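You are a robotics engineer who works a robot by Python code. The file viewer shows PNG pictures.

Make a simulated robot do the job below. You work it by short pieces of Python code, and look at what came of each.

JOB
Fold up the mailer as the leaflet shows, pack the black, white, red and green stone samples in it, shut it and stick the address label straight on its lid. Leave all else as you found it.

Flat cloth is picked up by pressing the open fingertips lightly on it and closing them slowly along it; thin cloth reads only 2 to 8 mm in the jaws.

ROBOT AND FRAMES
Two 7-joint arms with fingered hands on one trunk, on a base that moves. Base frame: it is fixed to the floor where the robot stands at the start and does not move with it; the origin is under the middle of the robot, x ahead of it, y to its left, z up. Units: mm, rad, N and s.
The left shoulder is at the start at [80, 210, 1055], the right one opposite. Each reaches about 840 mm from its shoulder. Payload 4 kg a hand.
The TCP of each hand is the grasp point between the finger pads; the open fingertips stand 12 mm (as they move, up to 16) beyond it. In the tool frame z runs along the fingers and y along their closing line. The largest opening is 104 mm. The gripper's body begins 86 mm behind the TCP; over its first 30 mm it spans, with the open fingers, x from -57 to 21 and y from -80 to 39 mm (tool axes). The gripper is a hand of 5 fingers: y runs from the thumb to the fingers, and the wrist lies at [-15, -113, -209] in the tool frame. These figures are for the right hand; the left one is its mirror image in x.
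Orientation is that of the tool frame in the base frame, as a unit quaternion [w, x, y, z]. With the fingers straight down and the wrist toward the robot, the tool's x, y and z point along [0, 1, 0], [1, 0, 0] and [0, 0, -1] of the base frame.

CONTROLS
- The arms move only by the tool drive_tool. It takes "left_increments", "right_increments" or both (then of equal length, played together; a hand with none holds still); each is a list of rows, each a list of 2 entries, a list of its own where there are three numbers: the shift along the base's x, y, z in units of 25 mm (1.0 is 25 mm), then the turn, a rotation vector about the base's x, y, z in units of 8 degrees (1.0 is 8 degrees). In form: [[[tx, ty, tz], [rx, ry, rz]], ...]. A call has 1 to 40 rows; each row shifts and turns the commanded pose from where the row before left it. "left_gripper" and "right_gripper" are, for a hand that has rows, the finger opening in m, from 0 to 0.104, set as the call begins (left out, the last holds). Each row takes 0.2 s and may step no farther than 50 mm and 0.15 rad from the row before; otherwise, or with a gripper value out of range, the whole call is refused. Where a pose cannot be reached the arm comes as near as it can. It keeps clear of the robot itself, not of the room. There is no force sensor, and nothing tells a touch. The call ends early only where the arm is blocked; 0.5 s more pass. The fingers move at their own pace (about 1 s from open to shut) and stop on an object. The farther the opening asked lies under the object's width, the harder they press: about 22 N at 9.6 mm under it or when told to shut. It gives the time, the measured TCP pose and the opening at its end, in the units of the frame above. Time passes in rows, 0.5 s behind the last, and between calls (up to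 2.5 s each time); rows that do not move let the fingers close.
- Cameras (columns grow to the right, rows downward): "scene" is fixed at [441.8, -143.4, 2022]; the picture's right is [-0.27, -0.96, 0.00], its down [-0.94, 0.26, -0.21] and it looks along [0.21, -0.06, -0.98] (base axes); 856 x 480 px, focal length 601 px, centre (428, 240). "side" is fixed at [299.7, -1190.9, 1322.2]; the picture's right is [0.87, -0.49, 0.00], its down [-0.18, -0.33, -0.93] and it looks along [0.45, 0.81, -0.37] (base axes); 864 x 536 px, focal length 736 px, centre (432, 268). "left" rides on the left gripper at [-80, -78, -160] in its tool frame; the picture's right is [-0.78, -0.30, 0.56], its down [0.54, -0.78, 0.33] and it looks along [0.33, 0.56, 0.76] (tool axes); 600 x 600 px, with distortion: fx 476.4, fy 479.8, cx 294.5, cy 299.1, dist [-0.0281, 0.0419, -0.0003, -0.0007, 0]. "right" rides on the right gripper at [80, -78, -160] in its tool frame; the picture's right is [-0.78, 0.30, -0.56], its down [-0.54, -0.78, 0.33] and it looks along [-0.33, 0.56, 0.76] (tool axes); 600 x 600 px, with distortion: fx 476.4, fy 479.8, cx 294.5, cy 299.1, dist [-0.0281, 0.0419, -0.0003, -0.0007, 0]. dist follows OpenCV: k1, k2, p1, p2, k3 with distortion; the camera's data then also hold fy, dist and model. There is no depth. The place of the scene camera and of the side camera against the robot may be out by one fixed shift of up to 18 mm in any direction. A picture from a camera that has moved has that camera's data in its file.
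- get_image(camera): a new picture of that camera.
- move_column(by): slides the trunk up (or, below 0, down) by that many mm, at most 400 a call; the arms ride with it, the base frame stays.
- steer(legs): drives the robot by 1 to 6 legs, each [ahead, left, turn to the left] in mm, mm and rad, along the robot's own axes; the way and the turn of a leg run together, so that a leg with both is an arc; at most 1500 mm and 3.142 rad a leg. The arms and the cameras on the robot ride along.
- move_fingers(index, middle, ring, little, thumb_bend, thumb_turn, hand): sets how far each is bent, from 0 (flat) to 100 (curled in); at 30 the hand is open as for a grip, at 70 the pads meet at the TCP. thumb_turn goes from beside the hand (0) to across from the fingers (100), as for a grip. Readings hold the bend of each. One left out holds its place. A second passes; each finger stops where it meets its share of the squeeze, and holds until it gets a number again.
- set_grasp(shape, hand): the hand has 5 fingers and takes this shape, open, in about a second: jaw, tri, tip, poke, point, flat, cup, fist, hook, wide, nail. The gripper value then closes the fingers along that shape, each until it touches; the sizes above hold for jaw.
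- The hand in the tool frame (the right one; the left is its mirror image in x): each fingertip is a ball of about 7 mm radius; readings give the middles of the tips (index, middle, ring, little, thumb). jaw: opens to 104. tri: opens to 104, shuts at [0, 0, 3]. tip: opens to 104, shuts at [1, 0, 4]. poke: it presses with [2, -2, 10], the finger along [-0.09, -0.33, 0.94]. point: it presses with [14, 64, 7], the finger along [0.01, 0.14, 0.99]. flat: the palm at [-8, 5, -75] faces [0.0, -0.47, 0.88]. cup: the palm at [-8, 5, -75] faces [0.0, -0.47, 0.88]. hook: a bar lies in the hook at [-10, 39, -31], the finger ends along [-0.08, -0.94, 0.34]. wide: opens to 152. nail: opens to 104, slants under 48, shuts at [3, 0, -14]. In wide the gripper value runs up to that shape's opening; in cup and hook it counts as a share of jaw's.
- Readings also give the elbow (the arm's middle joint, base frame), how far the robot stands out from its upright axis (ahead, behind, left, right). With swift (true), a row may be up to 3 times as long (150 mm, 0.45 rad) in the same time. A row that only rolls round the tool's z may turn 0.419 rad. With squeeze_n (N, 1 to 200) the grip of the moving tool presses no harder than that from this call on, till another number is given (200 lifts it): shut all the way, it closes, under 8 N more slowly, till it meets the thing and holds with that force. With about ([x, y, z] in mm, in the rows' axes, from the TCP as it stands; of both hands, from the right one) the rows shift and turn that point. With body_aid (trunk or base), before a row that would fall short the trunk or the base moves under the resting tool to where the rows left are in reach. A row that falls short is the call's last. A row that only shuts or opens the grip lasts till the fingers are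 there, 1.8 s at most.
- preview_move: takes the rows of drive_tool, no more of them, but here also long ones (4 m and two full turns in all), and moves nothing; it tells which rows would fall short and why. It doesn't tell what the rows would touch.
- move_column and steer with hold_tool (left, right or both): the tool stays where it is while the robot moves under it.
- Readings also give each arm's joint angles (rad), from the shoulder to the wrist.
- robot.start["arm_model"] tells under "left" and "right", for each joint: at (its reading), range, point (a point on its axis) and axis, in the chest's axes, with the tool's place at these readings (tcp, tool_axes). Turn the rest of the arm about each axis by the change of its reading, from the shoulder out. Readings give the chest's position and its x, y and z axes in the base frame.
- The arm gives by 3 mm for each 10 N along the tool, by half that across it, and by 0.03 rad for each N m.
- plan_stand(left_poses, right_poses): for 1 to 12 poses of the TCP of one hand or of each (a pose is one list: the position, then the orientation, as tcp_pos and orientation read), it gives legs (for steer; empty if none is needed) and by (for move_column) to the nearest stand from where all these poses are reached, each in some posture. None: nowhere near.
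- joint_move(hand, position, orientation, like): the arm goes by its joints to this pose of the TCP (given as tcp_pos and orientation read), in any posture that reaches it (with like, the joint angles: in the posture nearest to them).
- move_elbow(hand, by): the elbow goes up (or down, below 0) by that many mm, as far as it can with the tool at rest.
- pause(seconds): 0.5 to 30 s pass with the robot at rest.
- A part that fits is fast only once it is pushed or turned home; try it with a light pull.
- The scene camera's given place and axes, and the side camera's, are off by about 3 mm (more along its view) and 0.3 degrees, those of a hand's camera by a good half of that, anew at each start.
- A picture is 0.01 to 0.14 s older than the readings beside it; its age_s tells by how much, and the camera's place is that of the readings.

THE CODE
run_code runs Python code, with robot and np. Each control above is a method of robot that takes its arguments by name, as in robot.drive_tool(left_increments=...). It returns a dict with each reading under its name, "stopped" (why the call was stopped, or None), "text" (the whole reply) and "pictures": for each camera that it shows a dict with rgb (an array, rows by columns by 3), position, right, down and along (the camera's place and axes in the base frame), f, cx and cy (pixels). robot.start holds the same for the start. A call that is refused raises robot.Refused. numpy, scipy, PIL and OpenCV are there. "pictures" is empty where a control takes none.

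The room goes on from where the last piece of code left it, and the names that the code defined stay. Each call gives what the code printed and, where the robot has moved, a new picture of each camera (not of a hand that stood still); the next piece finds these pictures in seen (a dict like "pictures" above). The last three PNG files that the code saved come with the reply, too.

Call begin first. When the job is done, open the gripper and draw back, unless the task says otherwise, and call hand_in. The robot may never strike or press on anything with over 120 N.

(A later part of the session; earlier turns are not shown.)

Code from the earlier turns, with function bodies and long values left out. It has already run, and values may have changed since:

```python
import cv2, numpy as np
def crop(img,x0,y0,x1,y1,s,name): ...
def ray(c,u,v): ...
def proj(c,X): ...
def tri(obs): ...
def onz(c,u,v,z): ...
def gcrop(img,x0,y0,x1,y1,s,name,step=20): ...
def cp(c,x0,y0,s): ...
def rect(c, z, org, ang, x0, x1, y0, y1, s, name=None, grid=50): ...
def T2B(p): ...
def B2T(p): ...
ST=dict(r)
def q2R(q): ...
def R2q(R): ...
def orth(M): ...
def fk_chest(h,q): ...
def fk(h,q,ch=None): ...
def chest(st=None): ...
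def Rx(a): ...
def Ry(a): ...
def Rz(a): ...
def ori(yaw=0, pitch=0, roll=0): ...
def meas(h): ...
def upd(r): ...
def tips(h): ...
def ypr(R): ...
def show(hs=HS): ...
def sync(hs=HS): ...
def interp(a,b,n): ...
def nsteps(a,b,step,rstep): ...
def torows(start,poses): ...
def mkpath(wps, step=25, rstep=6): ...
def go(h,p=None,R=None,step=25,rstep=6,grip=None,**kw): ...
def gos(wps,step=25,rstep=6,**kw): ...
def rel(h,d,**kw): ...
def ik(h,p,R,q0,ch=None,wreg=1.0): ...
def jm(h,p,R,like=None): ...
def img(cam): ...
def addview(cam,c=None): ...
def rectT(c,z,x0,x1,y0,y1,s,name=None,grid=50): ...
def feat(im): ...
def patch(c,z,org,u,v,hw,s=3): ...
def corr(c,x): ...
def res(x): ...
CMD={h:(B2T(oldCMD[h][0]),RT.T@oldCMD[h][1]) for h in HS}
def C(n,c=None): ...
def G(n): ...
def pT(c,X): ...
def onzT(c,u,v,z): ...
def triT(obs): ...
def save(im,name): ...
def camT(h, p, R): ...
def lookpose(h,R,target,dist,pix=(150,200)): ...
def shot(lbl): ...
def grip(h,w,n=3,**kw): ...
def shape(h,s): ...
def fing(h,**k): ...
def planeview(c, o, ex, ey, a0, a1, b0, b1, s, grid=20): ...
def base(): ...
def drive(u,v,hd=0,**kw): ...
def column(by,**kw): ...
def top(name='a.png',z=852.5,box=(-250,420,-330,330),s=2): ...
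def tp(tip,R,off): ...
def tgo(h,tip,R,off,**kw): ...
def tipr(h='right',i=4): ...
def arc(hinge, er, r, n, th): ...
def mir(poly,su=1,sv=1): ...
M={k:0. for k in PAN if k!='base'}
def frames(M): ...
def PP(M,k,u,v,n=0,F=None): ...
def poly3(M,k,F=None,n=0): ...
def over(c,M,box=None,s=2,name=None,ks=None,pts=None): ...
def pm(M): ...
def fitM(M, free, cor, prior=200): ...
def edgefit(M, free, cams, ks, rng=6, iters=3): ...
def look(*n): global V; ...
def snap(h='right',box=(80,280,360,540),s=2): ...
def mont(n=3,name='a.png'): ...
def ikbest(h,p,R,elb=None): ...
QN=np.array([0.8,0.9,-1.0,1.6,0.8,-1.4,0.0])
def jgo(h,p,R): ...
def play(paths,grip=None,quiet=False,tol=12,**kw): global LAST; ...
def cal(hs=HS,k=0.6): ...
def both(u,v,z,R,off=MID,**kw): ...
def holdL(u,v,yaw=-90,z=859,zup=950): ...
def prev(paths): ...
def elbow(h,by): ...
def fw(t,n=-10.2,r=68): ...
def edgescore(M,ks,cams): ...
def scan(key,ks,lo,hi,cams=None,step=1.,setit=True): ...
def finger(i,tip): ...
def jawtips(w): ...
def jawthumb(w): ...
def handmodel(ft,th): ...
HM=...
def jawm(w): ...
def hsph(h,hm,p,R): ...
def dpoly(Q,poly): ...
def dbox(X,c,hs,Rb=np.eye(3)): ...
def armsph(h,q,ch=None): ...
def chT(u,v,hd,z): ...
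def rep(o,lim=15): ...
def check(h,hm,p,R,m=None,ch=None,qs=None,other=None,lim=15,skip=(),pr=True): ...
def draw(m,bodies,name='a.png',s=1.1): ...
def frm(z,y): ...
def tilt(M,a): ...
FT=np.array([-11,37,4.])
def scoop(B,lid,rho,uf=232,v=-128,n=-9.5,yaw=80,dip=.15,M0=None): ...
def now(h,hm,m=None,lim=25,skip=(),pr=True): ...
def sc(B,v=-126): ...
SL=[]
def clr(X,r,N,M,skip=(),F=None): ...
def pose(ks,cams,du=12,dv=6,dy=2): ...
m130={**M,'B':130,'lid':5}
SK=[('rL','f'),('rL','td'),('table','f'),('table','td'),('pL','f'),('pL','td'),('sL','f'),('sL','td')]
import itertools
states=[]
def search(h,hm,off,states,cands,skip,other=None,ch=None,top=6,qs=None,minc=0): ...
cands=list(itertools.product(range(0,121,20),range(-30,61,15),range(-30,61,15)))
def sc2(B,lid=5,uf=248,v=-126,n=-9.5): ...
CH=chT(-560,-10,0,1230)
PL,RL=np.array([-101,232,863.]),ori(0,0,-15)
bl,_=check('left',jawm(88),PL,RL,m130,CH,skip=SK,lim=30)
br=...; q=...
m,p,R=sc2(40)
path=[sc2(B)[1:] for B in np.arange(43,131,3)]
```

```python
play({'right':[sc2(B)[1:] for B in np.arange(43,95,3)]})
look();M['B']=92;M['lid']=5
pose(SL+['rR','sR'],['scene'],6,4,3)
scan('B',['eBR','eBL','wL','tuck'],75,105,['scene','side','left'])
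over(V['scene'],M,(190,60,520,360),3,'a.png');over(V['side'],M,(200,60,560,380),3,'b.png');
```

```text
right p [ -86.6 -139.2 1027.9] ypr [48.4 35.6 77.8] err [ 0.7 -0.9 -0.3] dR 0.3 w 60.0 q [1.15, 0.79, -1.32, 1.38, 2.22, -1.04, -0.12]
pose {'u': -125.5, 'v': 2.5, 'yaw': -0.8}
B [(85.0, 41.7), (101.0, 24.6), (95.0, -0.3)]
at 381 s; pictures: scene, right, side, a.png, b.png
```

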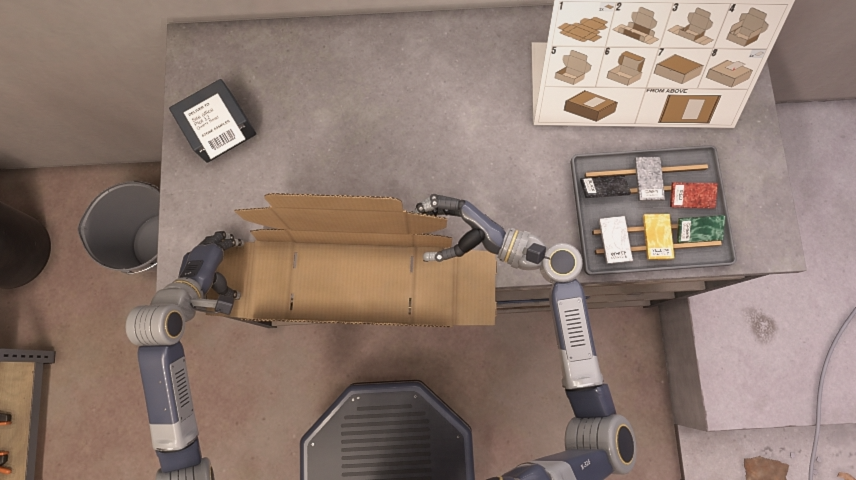

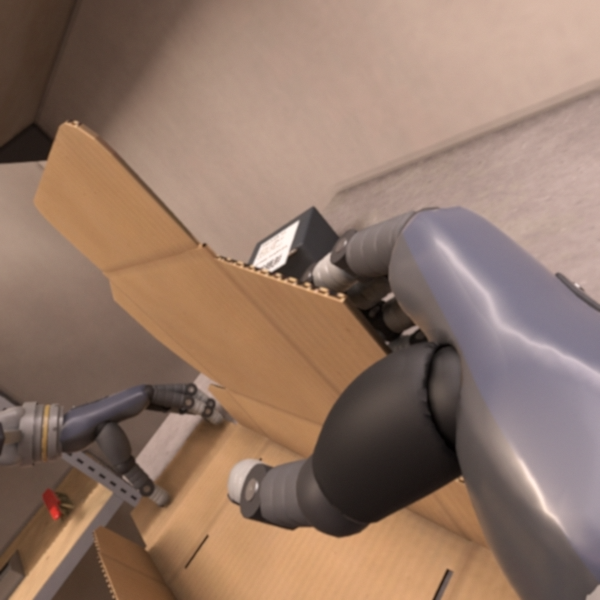

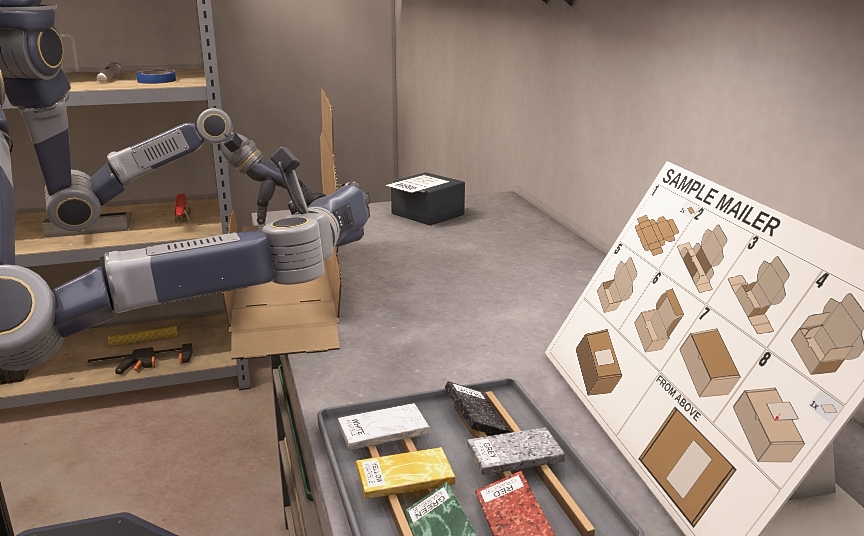

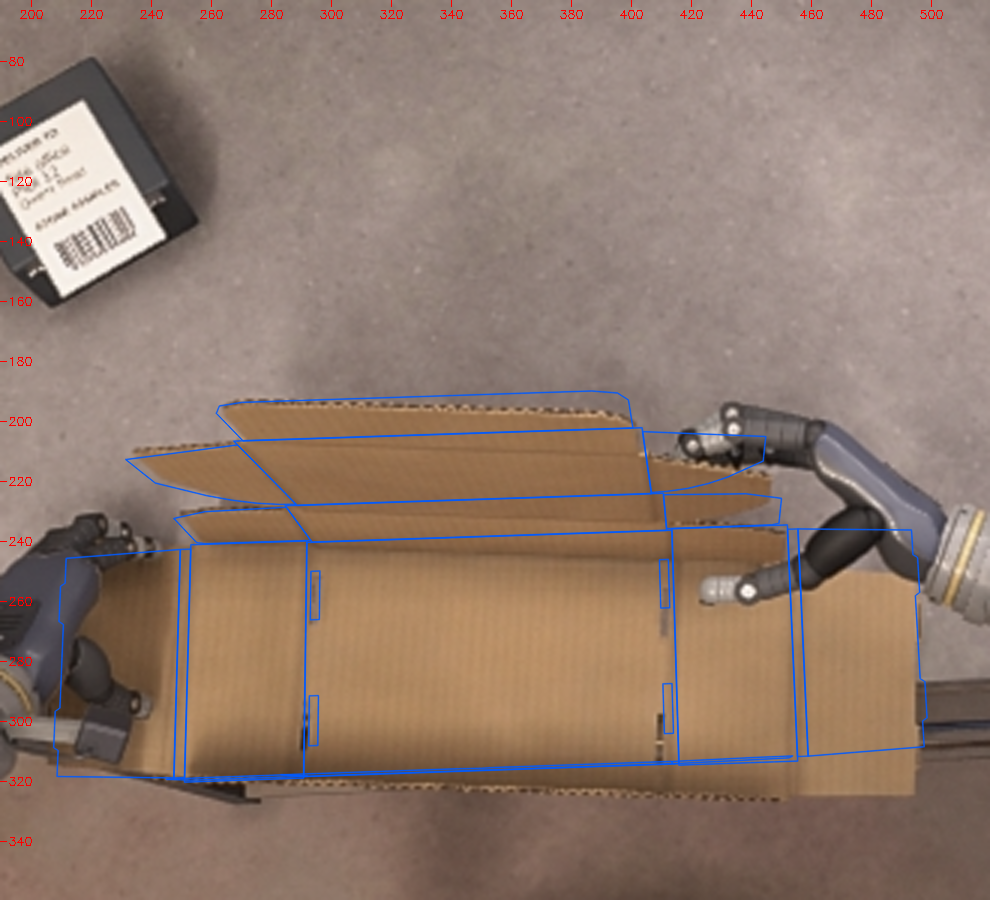

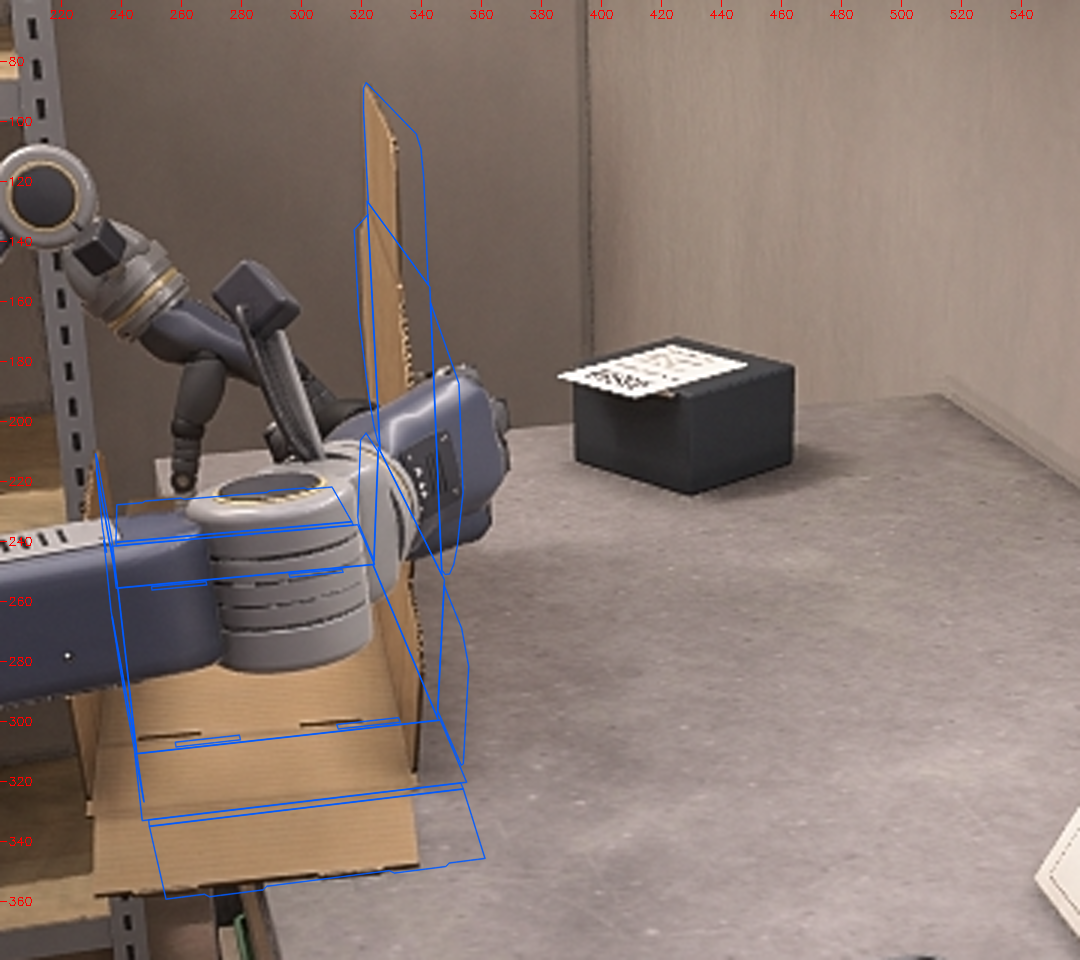

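```python
play({'right':[sc2(B)[1:] for B in np.arange(90,47,-4)]},quiet=True)
rel('right',[0,-95,10],quiet=True)
go('left',[-101,232,880],step=6,quiet=True);go('left',[-101,250,960],quiet=True)
look();M.update(u=-136,v=3,yaw=-4.5,B=55,lid=0)
pose(SL+['rR','sR','sL'],['scene','left'],6,4,2)
scan('B',['eBR','eBL','wL','tuck'],40,75,['scene','side']);scan('F',['F','eFR','eFL'],75,100,['left','scene'])
over(V['scene'],M,(190,60,520,360),3,'a.png');over(V['side'],M,(200,60,560,380),3,'b.png');
```

```text
pose {'u': -137.5, 'v': 4.2, 'yaw': -4.8}
B [(53.0, 103.8), (71.0, -0.3), (64.0, -1.8)]
F [(85.0, 24.1), (98.0, 0.1), (91.0, -0.3)]
at 388 s; pictures: scene, right, left, side, a.png, b.png
```

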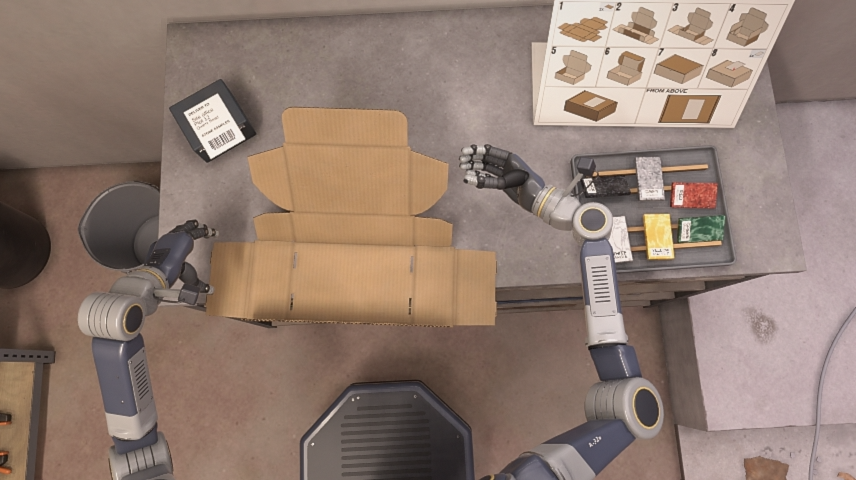

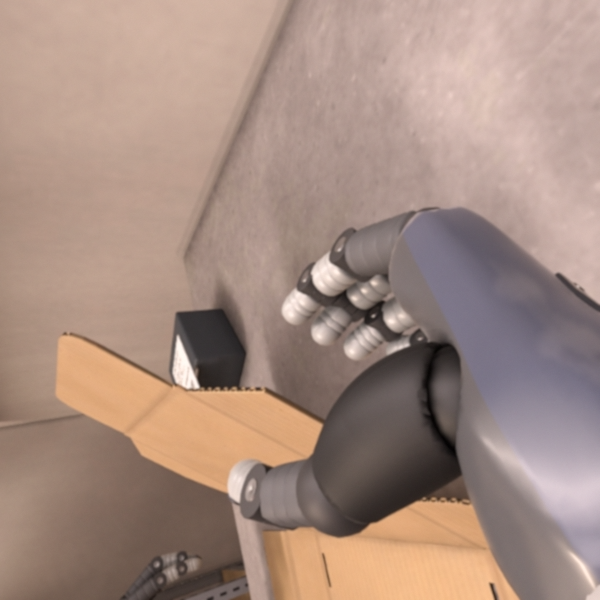

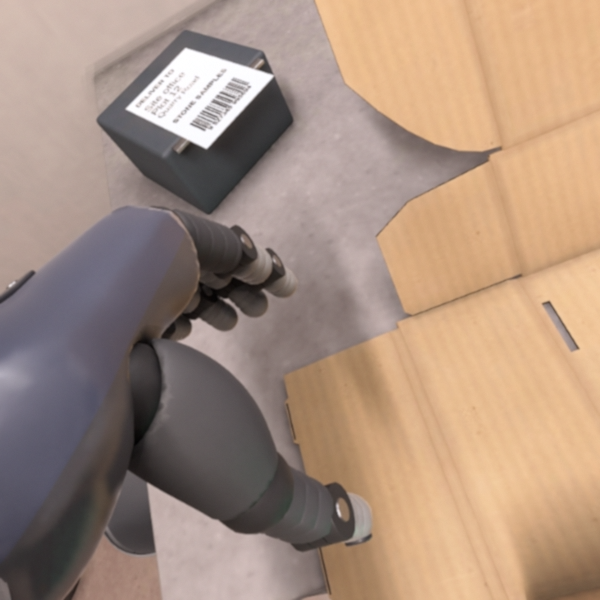

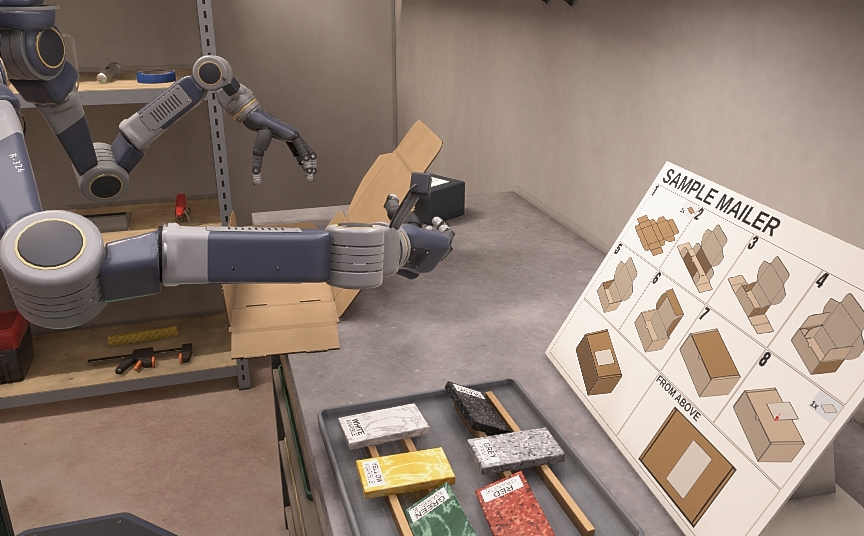

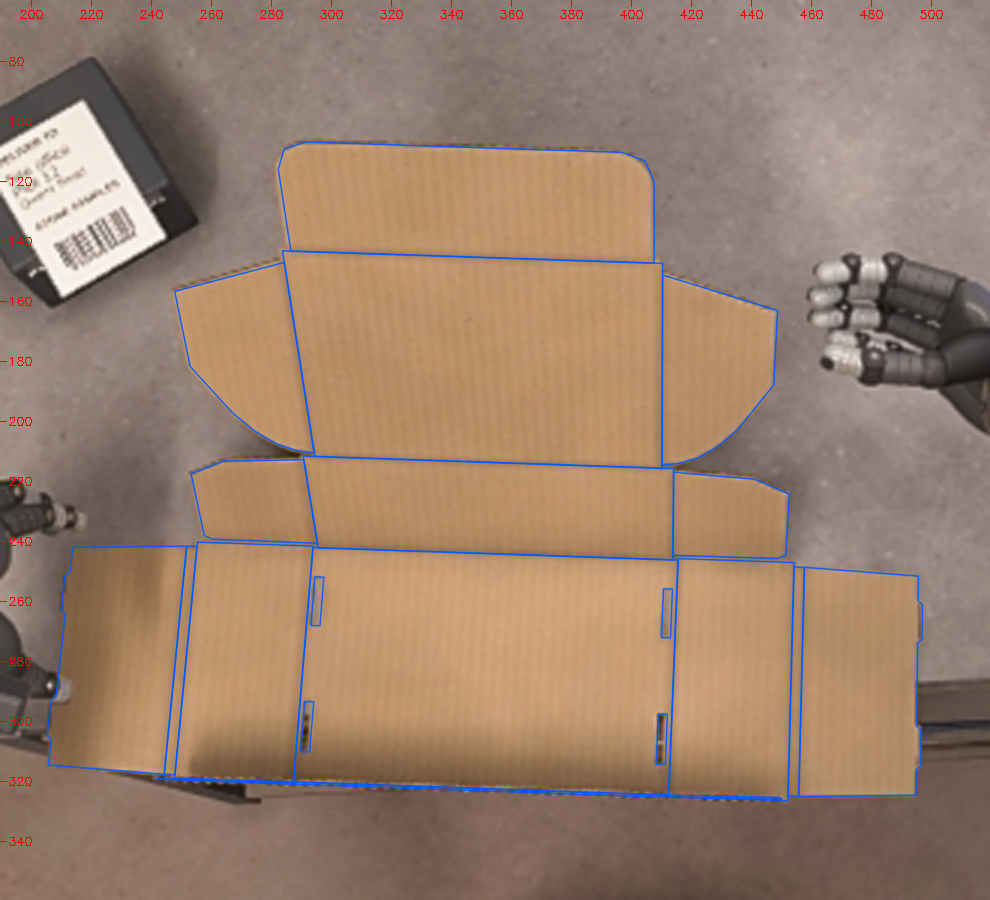

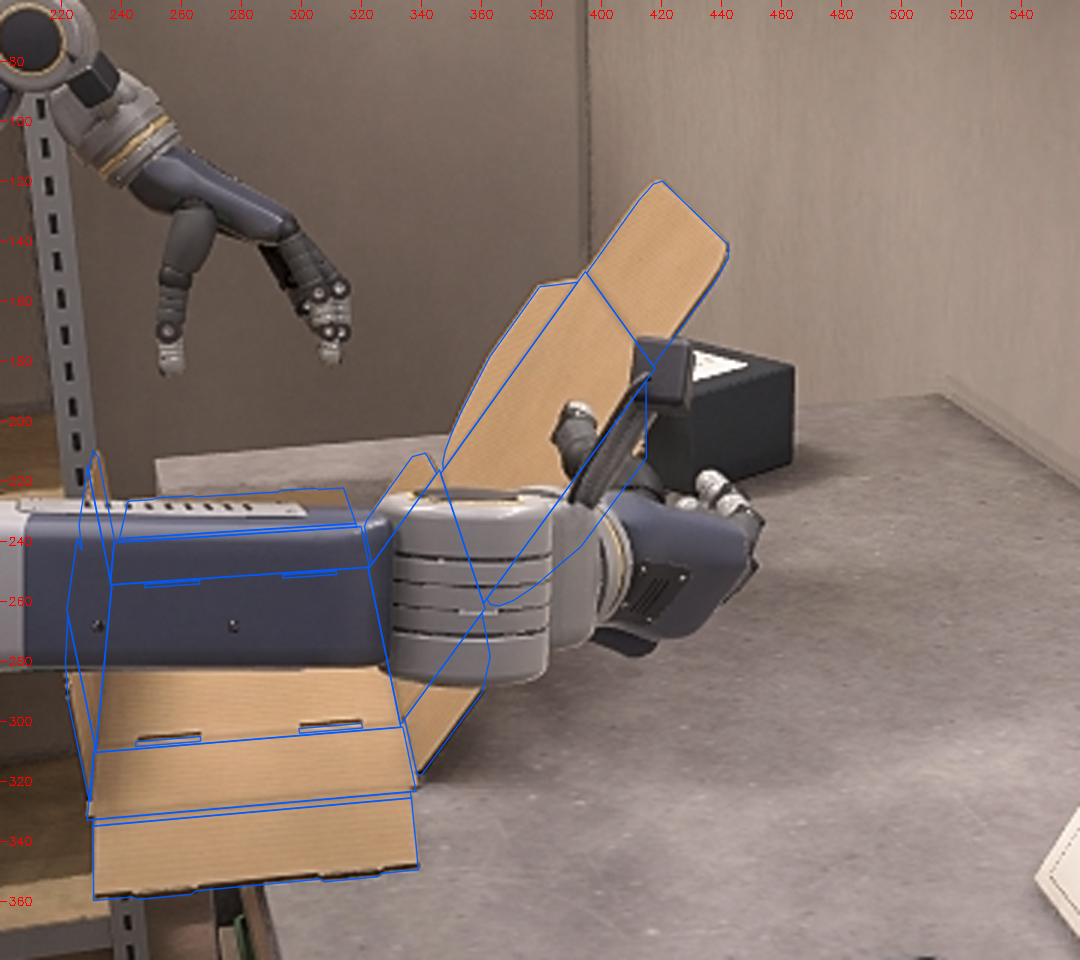

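```python
M0={**M,'u':-88,'v':0,'yaw':0,'F':88}
CH=chT(-590,-8,0,1222)
cands=list(itertools.product((0,-20,-40,-60,-80,-100),(-10,0,10,20,30),(-20,-10,0,10,20)))
fl4=handmodel(jawtips(104),'flat')
for nm,hm,off,sk in (('jaw80',jawm(80),[11,47,4],['f0d','f1d','f2d']),('shut',HM['shut'],[11,7,4],['f0d','f1d','f2d','td']),('poke',HM['poke'],[-2,2,4],['f0d']),('point',HM['point'],[-14,63.5,1],['f0d']),('fl4',fl4,[11,59,4],['f0d','f1d','f2d'])):
    for ur,vr in ((-30,10),(-40,70)):
        m={**M0,'B':130,'lid':5};st=[(m,PP(m,'base',ur,vr,9))]
        print(nm,ur,vr);search('left',hm,np.array(off,float),st,cands,[(k,s) for k in('base','table') for s in sk],ch=CH,top=2)
```

```text
jaw80 -30 10
(-40, 10, -10) 3 F/tb [[0.9, 0.1, -1.1, 1.9, 0.6, -1.2, -0.4], [0.9, 0.1, -1.1, 1.9, 0.6, -1.2, -0.4]]
(-20, 0, 10) 2 tuck/wrist [[0.5, 0.5, -1.4, 1.9, -0.0, -1.5, 0.6], [0.5, 0.5, -1.4, 1.9, -0.0, -1.5, 0.6]]
jaw80 -40 70
(-20, 0, -10) 10 F/palm [[0.9, 0.1, -1.0, 2.0, 0.3, -1.4, -0.1], [0.9, 0.1, -1.0, 2.0, 0.3, -1.4, -0.1]]
(0, 0, 0) 9 F/palm [[0.8, 0.3, -1.4, 2.0, -0.1, -1.5, 0.7], [0.8, 0.3, -1.4, 2.0, -0.1, -1.5, 0.7]]
shut -30 10
(-40, 20, -20) -7 lid/palm [[0.9, 0.1, -1.1, 1.7, 0.8, -1.0, -0.4], [0.9, 0.1, -1.1, 1.7, 0.8, -1.0, -0.4]]
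(0, 10, 0) -8 F/tb [[0.4, 0.4, -1.3, 1.8, -0.3, -1.4, 1.0], [0.4, 0.4, -1.3, 1.8, -0.3, -1.4, 1.0]]
shut -40 70
(-80, 30, 0) -8 lid/palm [[0.9, 0.4, -0.9, 1.4, 1.5, -1.4, -1.4], [0.9, 0.4, -0.9, 1.4, 1.5, -1.4, -1.4]]
(-20, 30, 10) -8 F/tm [[0.5, -0.4, -0.6, 1.9, 0.1, -0.5, -0.6], [0.5, -0.4, -0.6, 1.9, 0.1, -0.5, -0.6]]
poke -30 10
(-20, 20, 20) -8 F/tm [[0.7, 0.4, -1.7, 1.8, -0.4, -1.2, 0.7], [0.7, 0.4, -1.7, 1.8, -0.4, -1.2, 0.7]]
(-20, 30, 0) -8 F/tm [[0.6, -0.3, -0.9, 1.8, 0.0, -0.5, -0.2], [0.6, -0.3, -0.9, 1.8, 0.0, -0.5, -0.2]]
poke -40 70
(-20, 20, 0) -8 F/tm [[0.7, -0.2, -0.8, 2.0, 0.2, -0.9, -0.4], [0.7, -0.2, -0.8, 2.0, 0.2, -0.9, -0.4]]
(-20, 30, 20) -8 F/tm [[0.5, -0.4, -0.7, 1.9, -0.1, -0.4, -0.5], [0.5, -0.4, -0.7, 1.9, -0.1, -0.4, -0.5]]
point -30 10
(-80, 30, 10) -4 lid/palm [[0.8, 0.4, -0.9, 1.3, 1.5, -1.3, -1.7], [0.8, 0.4, -0.9, 1.3, 1.5, -1.3, -1.7]]
(-80, 30, 0) -4 lid/palm [[0.7, 0.4, -0.8, 1.2, 1.5, -1.4, -1.5], [0.7, 0.4, -0.8, 1.2, 1.5, -1.4, -1.5]]
point -40 70
(-60, 10, -20) -1 eFL/tb [[1.0, 0.5, -1.0, 1.5, 1.3, -1.5, -0.8], [1.0, 0.5, -1.0, 1.5, 1.3, -1.5, -0.8]]
(-80, 30, 10) -3 base/tm [[0.9, 0.4, -0.8, 1.3, 1.5, -1.5, -1.7], [0.9, 0.4, -0.8, 1.3, 1.5, -1.5, -1.7]]
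fl4 -30 10
(-80, 30, -20) 2 F/tb [[0.7, 0.5, -0.8, 1.2, 1.5, -1.5, -1.2], [0.7, 0.5, -0.8, 1.2, 1.5, -1.5, -1.2]]
(-20, 0, -20) -3 tuck/wrist [[0.8, 0.1, -1.1, 1.9, 0.4, -1.3, 0.1], [0.8, 0.1, -1.1, 1.9, 0.4, -1.3, 0.1]]
fl4 -40 70
(-20, -10, -10) -0 tuck/flange [[0.9, 0.4, -1.3, 1.9, 0.5, -1.5, 0.3], [0.9, 0.4, -1.3, 1.9, 0.5, -1.5, 0.3]]
(-60, -10, 10) -3 F/td [[1.0, 0.7, -1.5, 1.9, 0.7, -1.4, -0.3], [1.0, 0.7, -1.5, 1.9, 0.7, -1.4, -0.3]]
at 388 s; pictures: none, as the robot has not moved
```

```python
drive(-615,-10,6)
R=ori(-5,22);TT=np.array([0,-47,2.])
grip('left',80)
t0=PP(M,'base',-78.5-22,-25,14);print(t0)
b,q=check('left',jawm(80),tp(t0,R,TT),R,M,lim=30)
go('left',[-170,150,1010],ori(-5,10),quiet=True)
tgo('left',t0+[0,0,110],R,TT,quiet=True);cal('left');tgo('left',t0,R,TT,step=15);now('left',jawm(80))
tgo('left',t0+[12+26,0,0],R,TT,step=4)
look();M['u']+=25;M['yaw']+=1.5;pose(SL+['rR','sR','tuck','wR','wL'],['scene','left'],6,6,3)
over(V['scene'],M,(190,60,520,360),3,'a.png');
```

```text
base (array([-614.6,   -8.2]), np.float64(6.236647371613275))
[-239.7  -12.3  865.5]
left [-197.  -16.  885.] ik 0 [0.5, 0.3, -1.7, 1.9, -0.6, -1.3, 1.1] F/td:11 base/td:16
left p [-195.4  -16.6  886. ] ypr [-5.3 22.   0. ] err [ 1.7 -0.6  1. ] dR 0.3 w 79.7 q [0.46, 0.43, -1.71, 1.88, -0.5, -1.36, 1.16]
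left now: F/td:9 base/td:15
left p [-156.7  -16.4  886.9] ypr [-4.7 21.8  0.2] err [ 2.3 -0.4  1.9] dR 0.4 w 78.2 q [0.35, 0.5, -1.55, 1.79, -0.42, -1.3, 1.15]
pose {'u': -114.5, 'v': 4.5, 'yaw': -4.6}
at 399 s; pictures: scene, right, left, side, a.png
```

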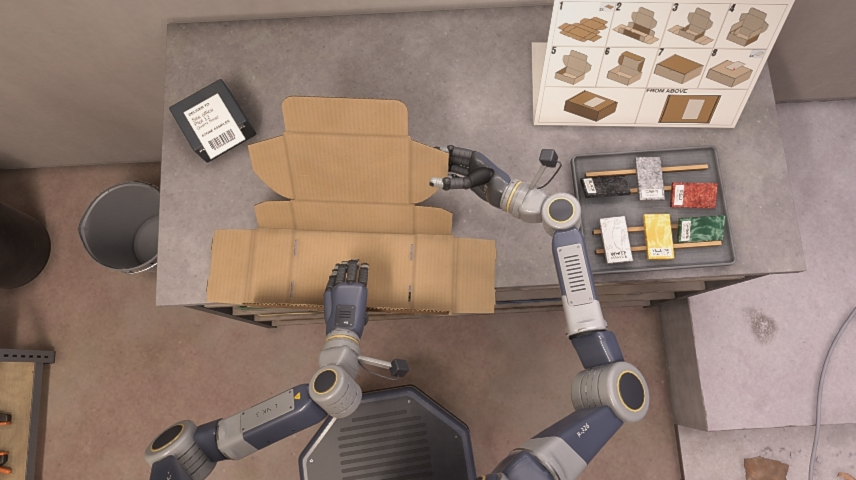

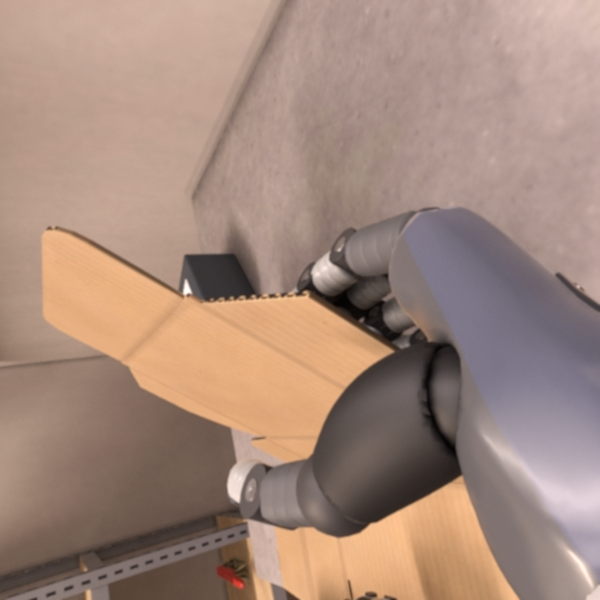

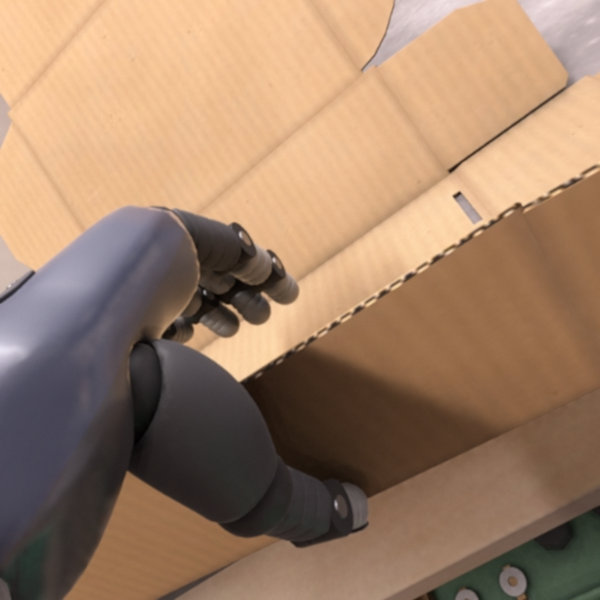

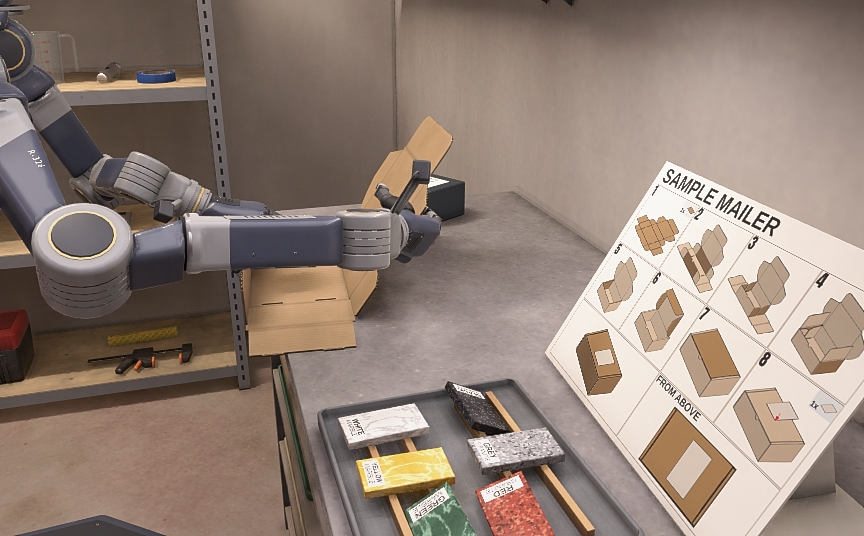

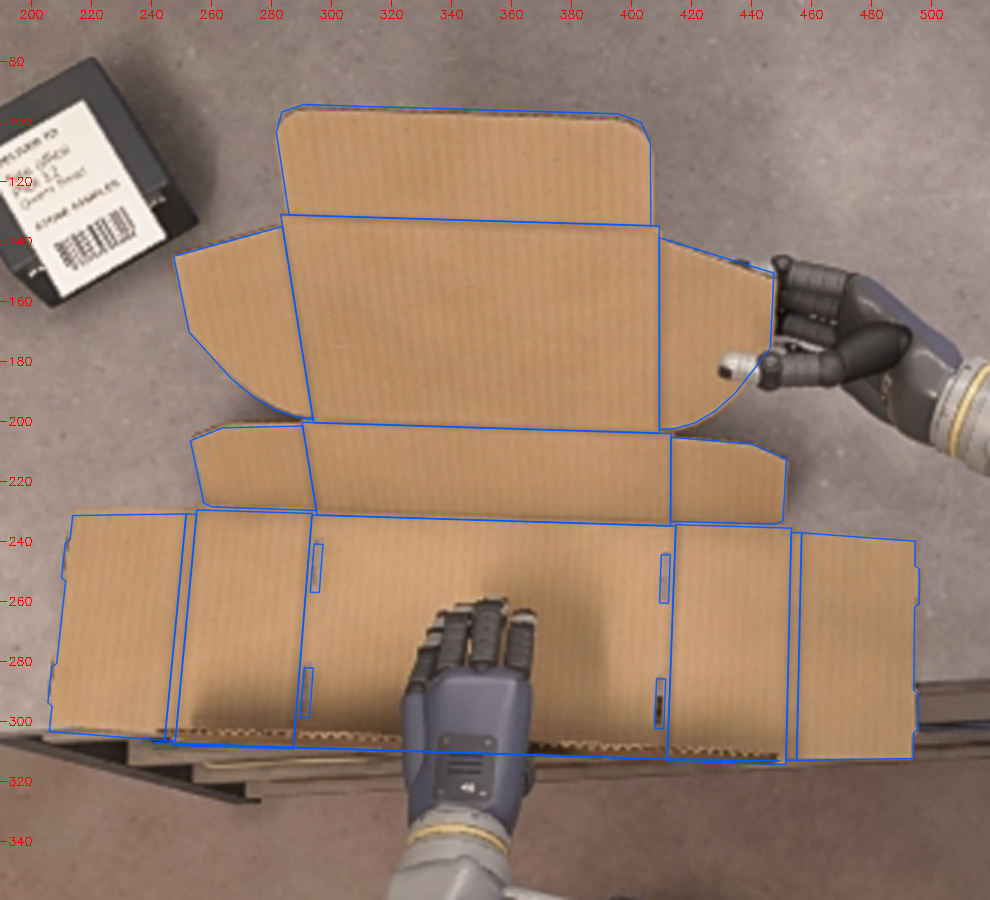

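```python
rel('right',[8,-75,-3],step=15,quiet=True)
rel('left',[-14,0,0],step=7,quiet=True)
def pushfront(vr,d,R=ori(-3,22)):
    t0=PP(M,'base',-78.5-20,vr,12)
    tgo('left',t0,R,TT,step=15,quiet=True);tgo('left',t0+[10+d,0,0],R,TT,step=4,quiet=True);tgo('left',t0+[d,0,0],R,TT,step=6,quiet=True)
pushfront(-75,22)
look();M['u']+=17;M['yaw']+=3;pose(SL+['rR','sR','tuck','wR','wL'],['scene','left'],8,6,3)
over(V['scene'],M,(190,60,520,360),3,'a.png');
```

```text
pose {'u': -92.0, 'v': 5.5, 'yaw': -3.1}
at 406 s; pictures: scene, right, left, side, a.png
```

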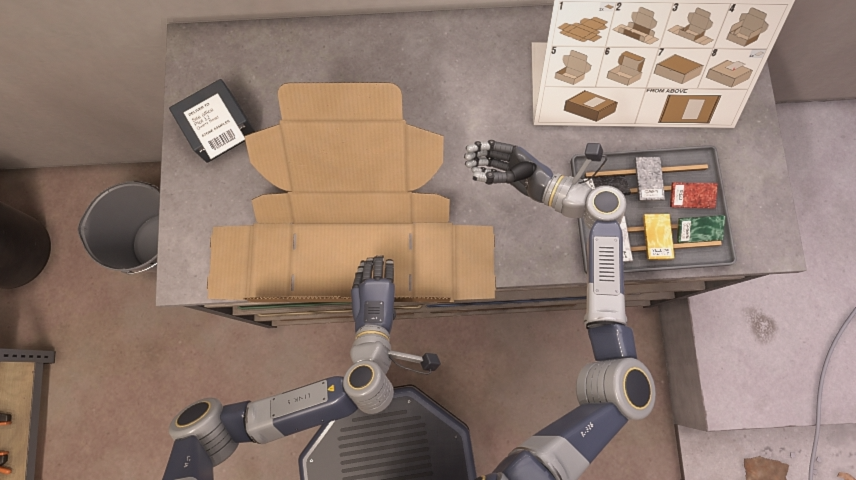

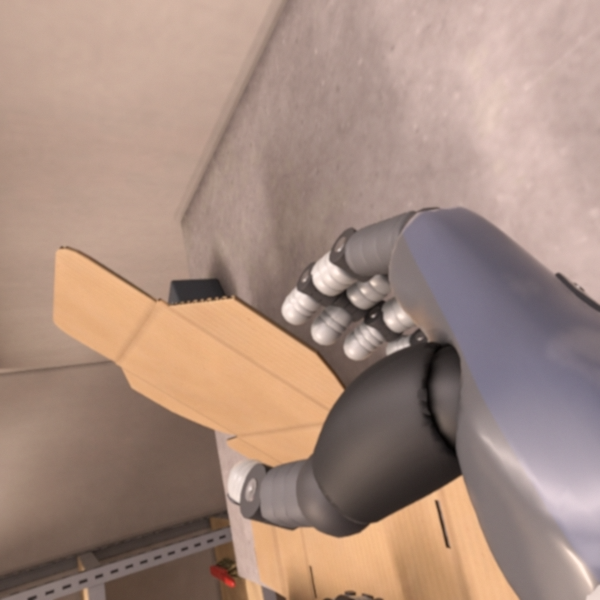

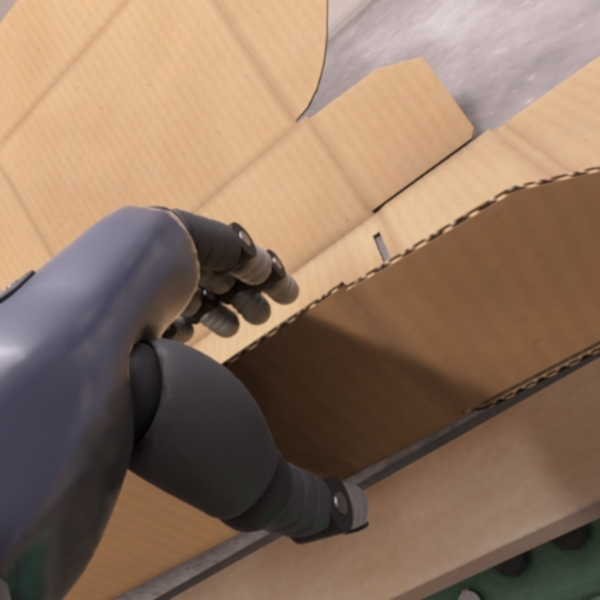

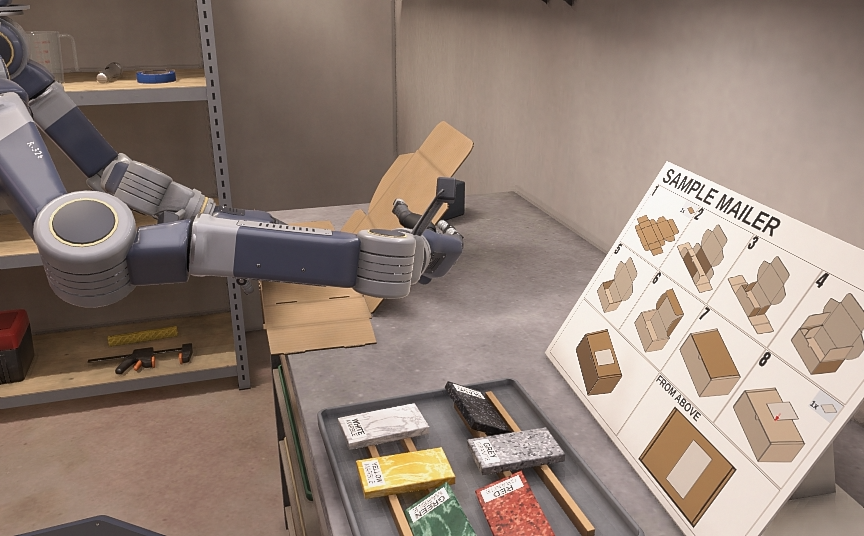

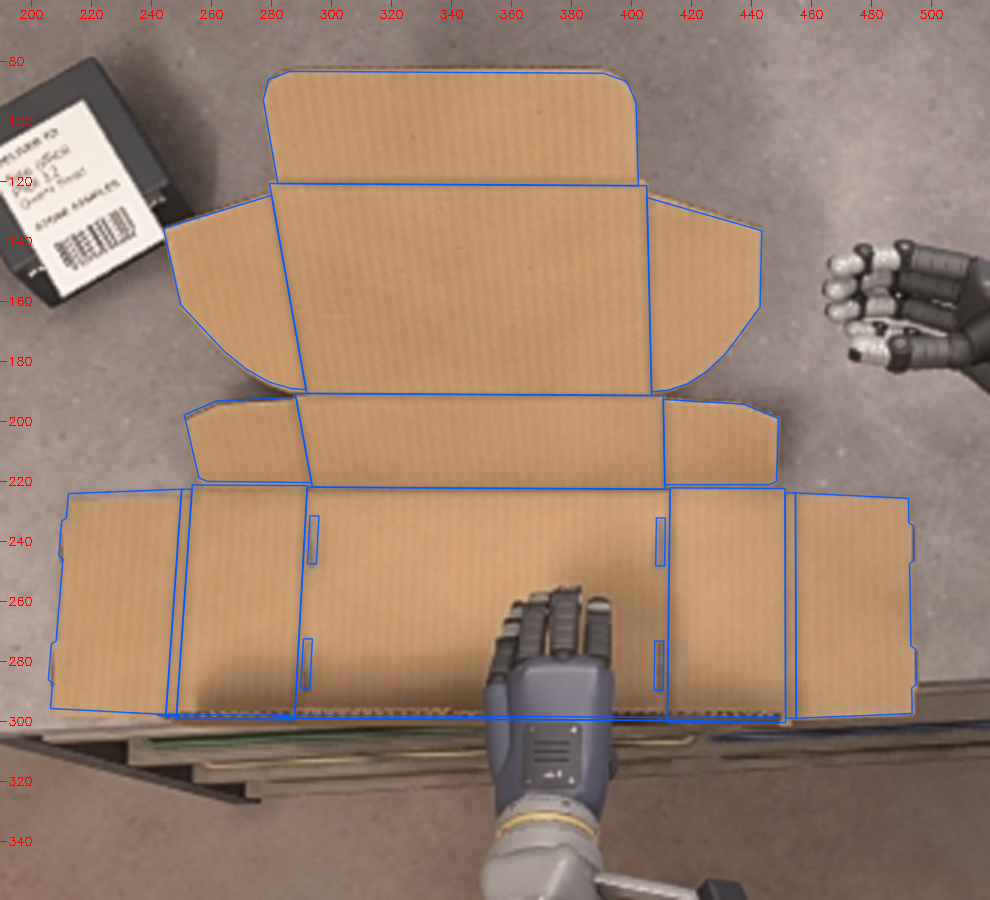

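```python
scan('F',['F','eFR'],75,100,['left'])
m130={**M,'B':130,'lid':6}
SKB=[(k,s) for k in('base','table') for s in ('f0d','f1d','f2d')]
cands=list(itertools.product((-5,-12,-20,-28),(-3,0,4,8),(-10,-5,0)))
for w in (70,80):
  for ur,vr in ((-32,30),(-37,30),(-37,10)):
    st=[(m130,PP(m130,'base',ur,vr,9))]
    print(w,ur,vr);search('left',jawm(w),np.array([11,7+w/2,4.]),st,cands,SKB,top=1)
```

```text
F [(87.0, 9.5), (100.0, 1.5), (92.0, 0.8)]
70 -32 30
(-5, 4, 0) 9 F/palm [[0.4, 0.5, -1.3, 1.8, -0.1, -1.4, 0.8], [0.4, 0.5, -1.3, 1.8, -0.1, -1.4, 0.8]]
70 -37 30
(-12, 4, -5) 7 F/palm [[0.6, 0.4, -1.3, 1.8, 0.1, -1.3, 0.5], [0.6, 0.4, -1.3, 1.8, 0.1, -1.3, 0.5]]
70 -37 10
(-12, 4, -5) 7 F/palm [[0.5, 0.4, -1.3, 1.8, 0.1, -1.3, 0.6], [0.5, 0.4, -1.3, 1.8, 0.1, -1.3, 0.6]]
80 -32 30
(-12, 4, -5) 7 F/palm [[0.6, 0.4, -1.3, 1.8, 0.1, -1.2, 0.5], [0.6, 0.4, -1.3, 1.8, 0.1, -1.2, 0.5]]
80 -37 30
(-20, 4, -5) 6 F/palm [[0.7, 0.3, -1.3, 1.8, 0.2, -1.2, 0.3], [0.7, 0.3, -1.3, 1.8, 0.2, -1.2, 0.3]]
80 -37 10
(-20, 4, -5) 6 tuck/wrist [[0.6, 0.4, -1.3, 1.8, 0.2, -1.2, 0.4], [0.6, 0.4, -1.3, 1.8, 0.2, -1.2, 0.4]]
at 406 s; pictures: none, as the robot has not moved
```

```python
RL=ori(-8,4,-3);OFFL=np.array([11,42,4.]);t0=PP(M,'base',-32,25,9)
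rel('left',[0,0,25],quiet=True);grip('left',70)
tgo('left',t0+[0,0,45],RL,OFFL,step=15,quiet=True);cal('left');tgo('left',t0+[0,0,8],RL,OFFL,step=12,quiet=True);cal('left');tgo('left',t0+[0,0,-7],RL,OFFL,step=4);print(tips('left'))
bl=now('left',jawm(70),m130,20,SKB)
q=np.array(ST['right_joint angles'])
for B in (44,90,115,130):
    m,p,R=sc2(B,6,uf=255);br,q=check('right',jawm(60),p,R,m,qs=q,other=bl,lim=40)
m,p,R=sc2(43,6,uf=255)
go('right',p+[0,-85,0],R,quiet=True);cal('right');go('right',p,R,step=15,quiet=True)
play({'right':[sc2(B,6,uf=255)[1:] for B in np.arange(46,98,3)]})
look();M['B']=94;M['lid']=6
pose(SL+['rR','sR','sL'],['scene'],6,4,2)
scan('B',['eBR','eBL','wL','tuck'],80,105,['scene','side'])
over(V['scene'],M,(190,60,520,360),3,'a.png');over(V['side'],M,(200,60,560,380),3,'b.png');
```

```text
left p [-164.5   28.1  861.5] ypr [-8.1  4.9 -2.8] err [1.4 0.8 6.4] dR 0.9 w 70.0 q [0.5, 0.48, -1.38, 1.8, 0.02, -1.3, 0.78]
[[-122.9   16.1  862. ]
 [-122.2   33.3  861.5]
 [-118.1   49.2  864.1]
 [-115.8   65.1  875.8]
 [-207.3   33.9  854.6]]
left now: F/palm:8 tuck/wrist:10 base/f1m:14 lid/f1p:16 table/f1m:17
right [  84. -136. 1007.] ik 0 [0.9, 1.1, -1.4, 0.9, 2.3, -0.7, 0.8] wR/f0d:0 lid/f1d:8 tuck/f0d:37
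right [ -58. -133. 1037.] ik 0 [1.2, 0.8, -1.3, 1.4, 2.2, -1.0, -0.0] wR/f1d:0 lid/f0d:7 tuck/f0d:35
right [-133. -131. 1007.] ik 0 [1.5, 0.7, -1.4, 1.6, 2.1, -1.0, -0.4] wR/f1d:0 lid/f0d:4 tuck/f0d:34
right [-170. -130.  975.] ik 0 [1.8, 0.5, -1.6, 1.7, 2.0, -1.1, -0.7] wR/f1d:0 lid/f0d:3 eFR/td:23 F/td:33 tuck/f0d:34
right p [ -79.6 -132.3 1033. ] ypr [51.3 41.2 73.9] err [0.6 0.2 1.2] dR 0.2 w 59.8 q [1.26, 0.75, -1.29, 1.42, 2.17, -1.0, -0.14]
pose {'u': -97.2, 'v': 4.8, 'yaw': -3.2}
B [(95.0, 52.4), (92.0, 10.6), (101.0, 2.6)]
at 419 s; pictures: scene, right, left, side, a.png, b.png
```

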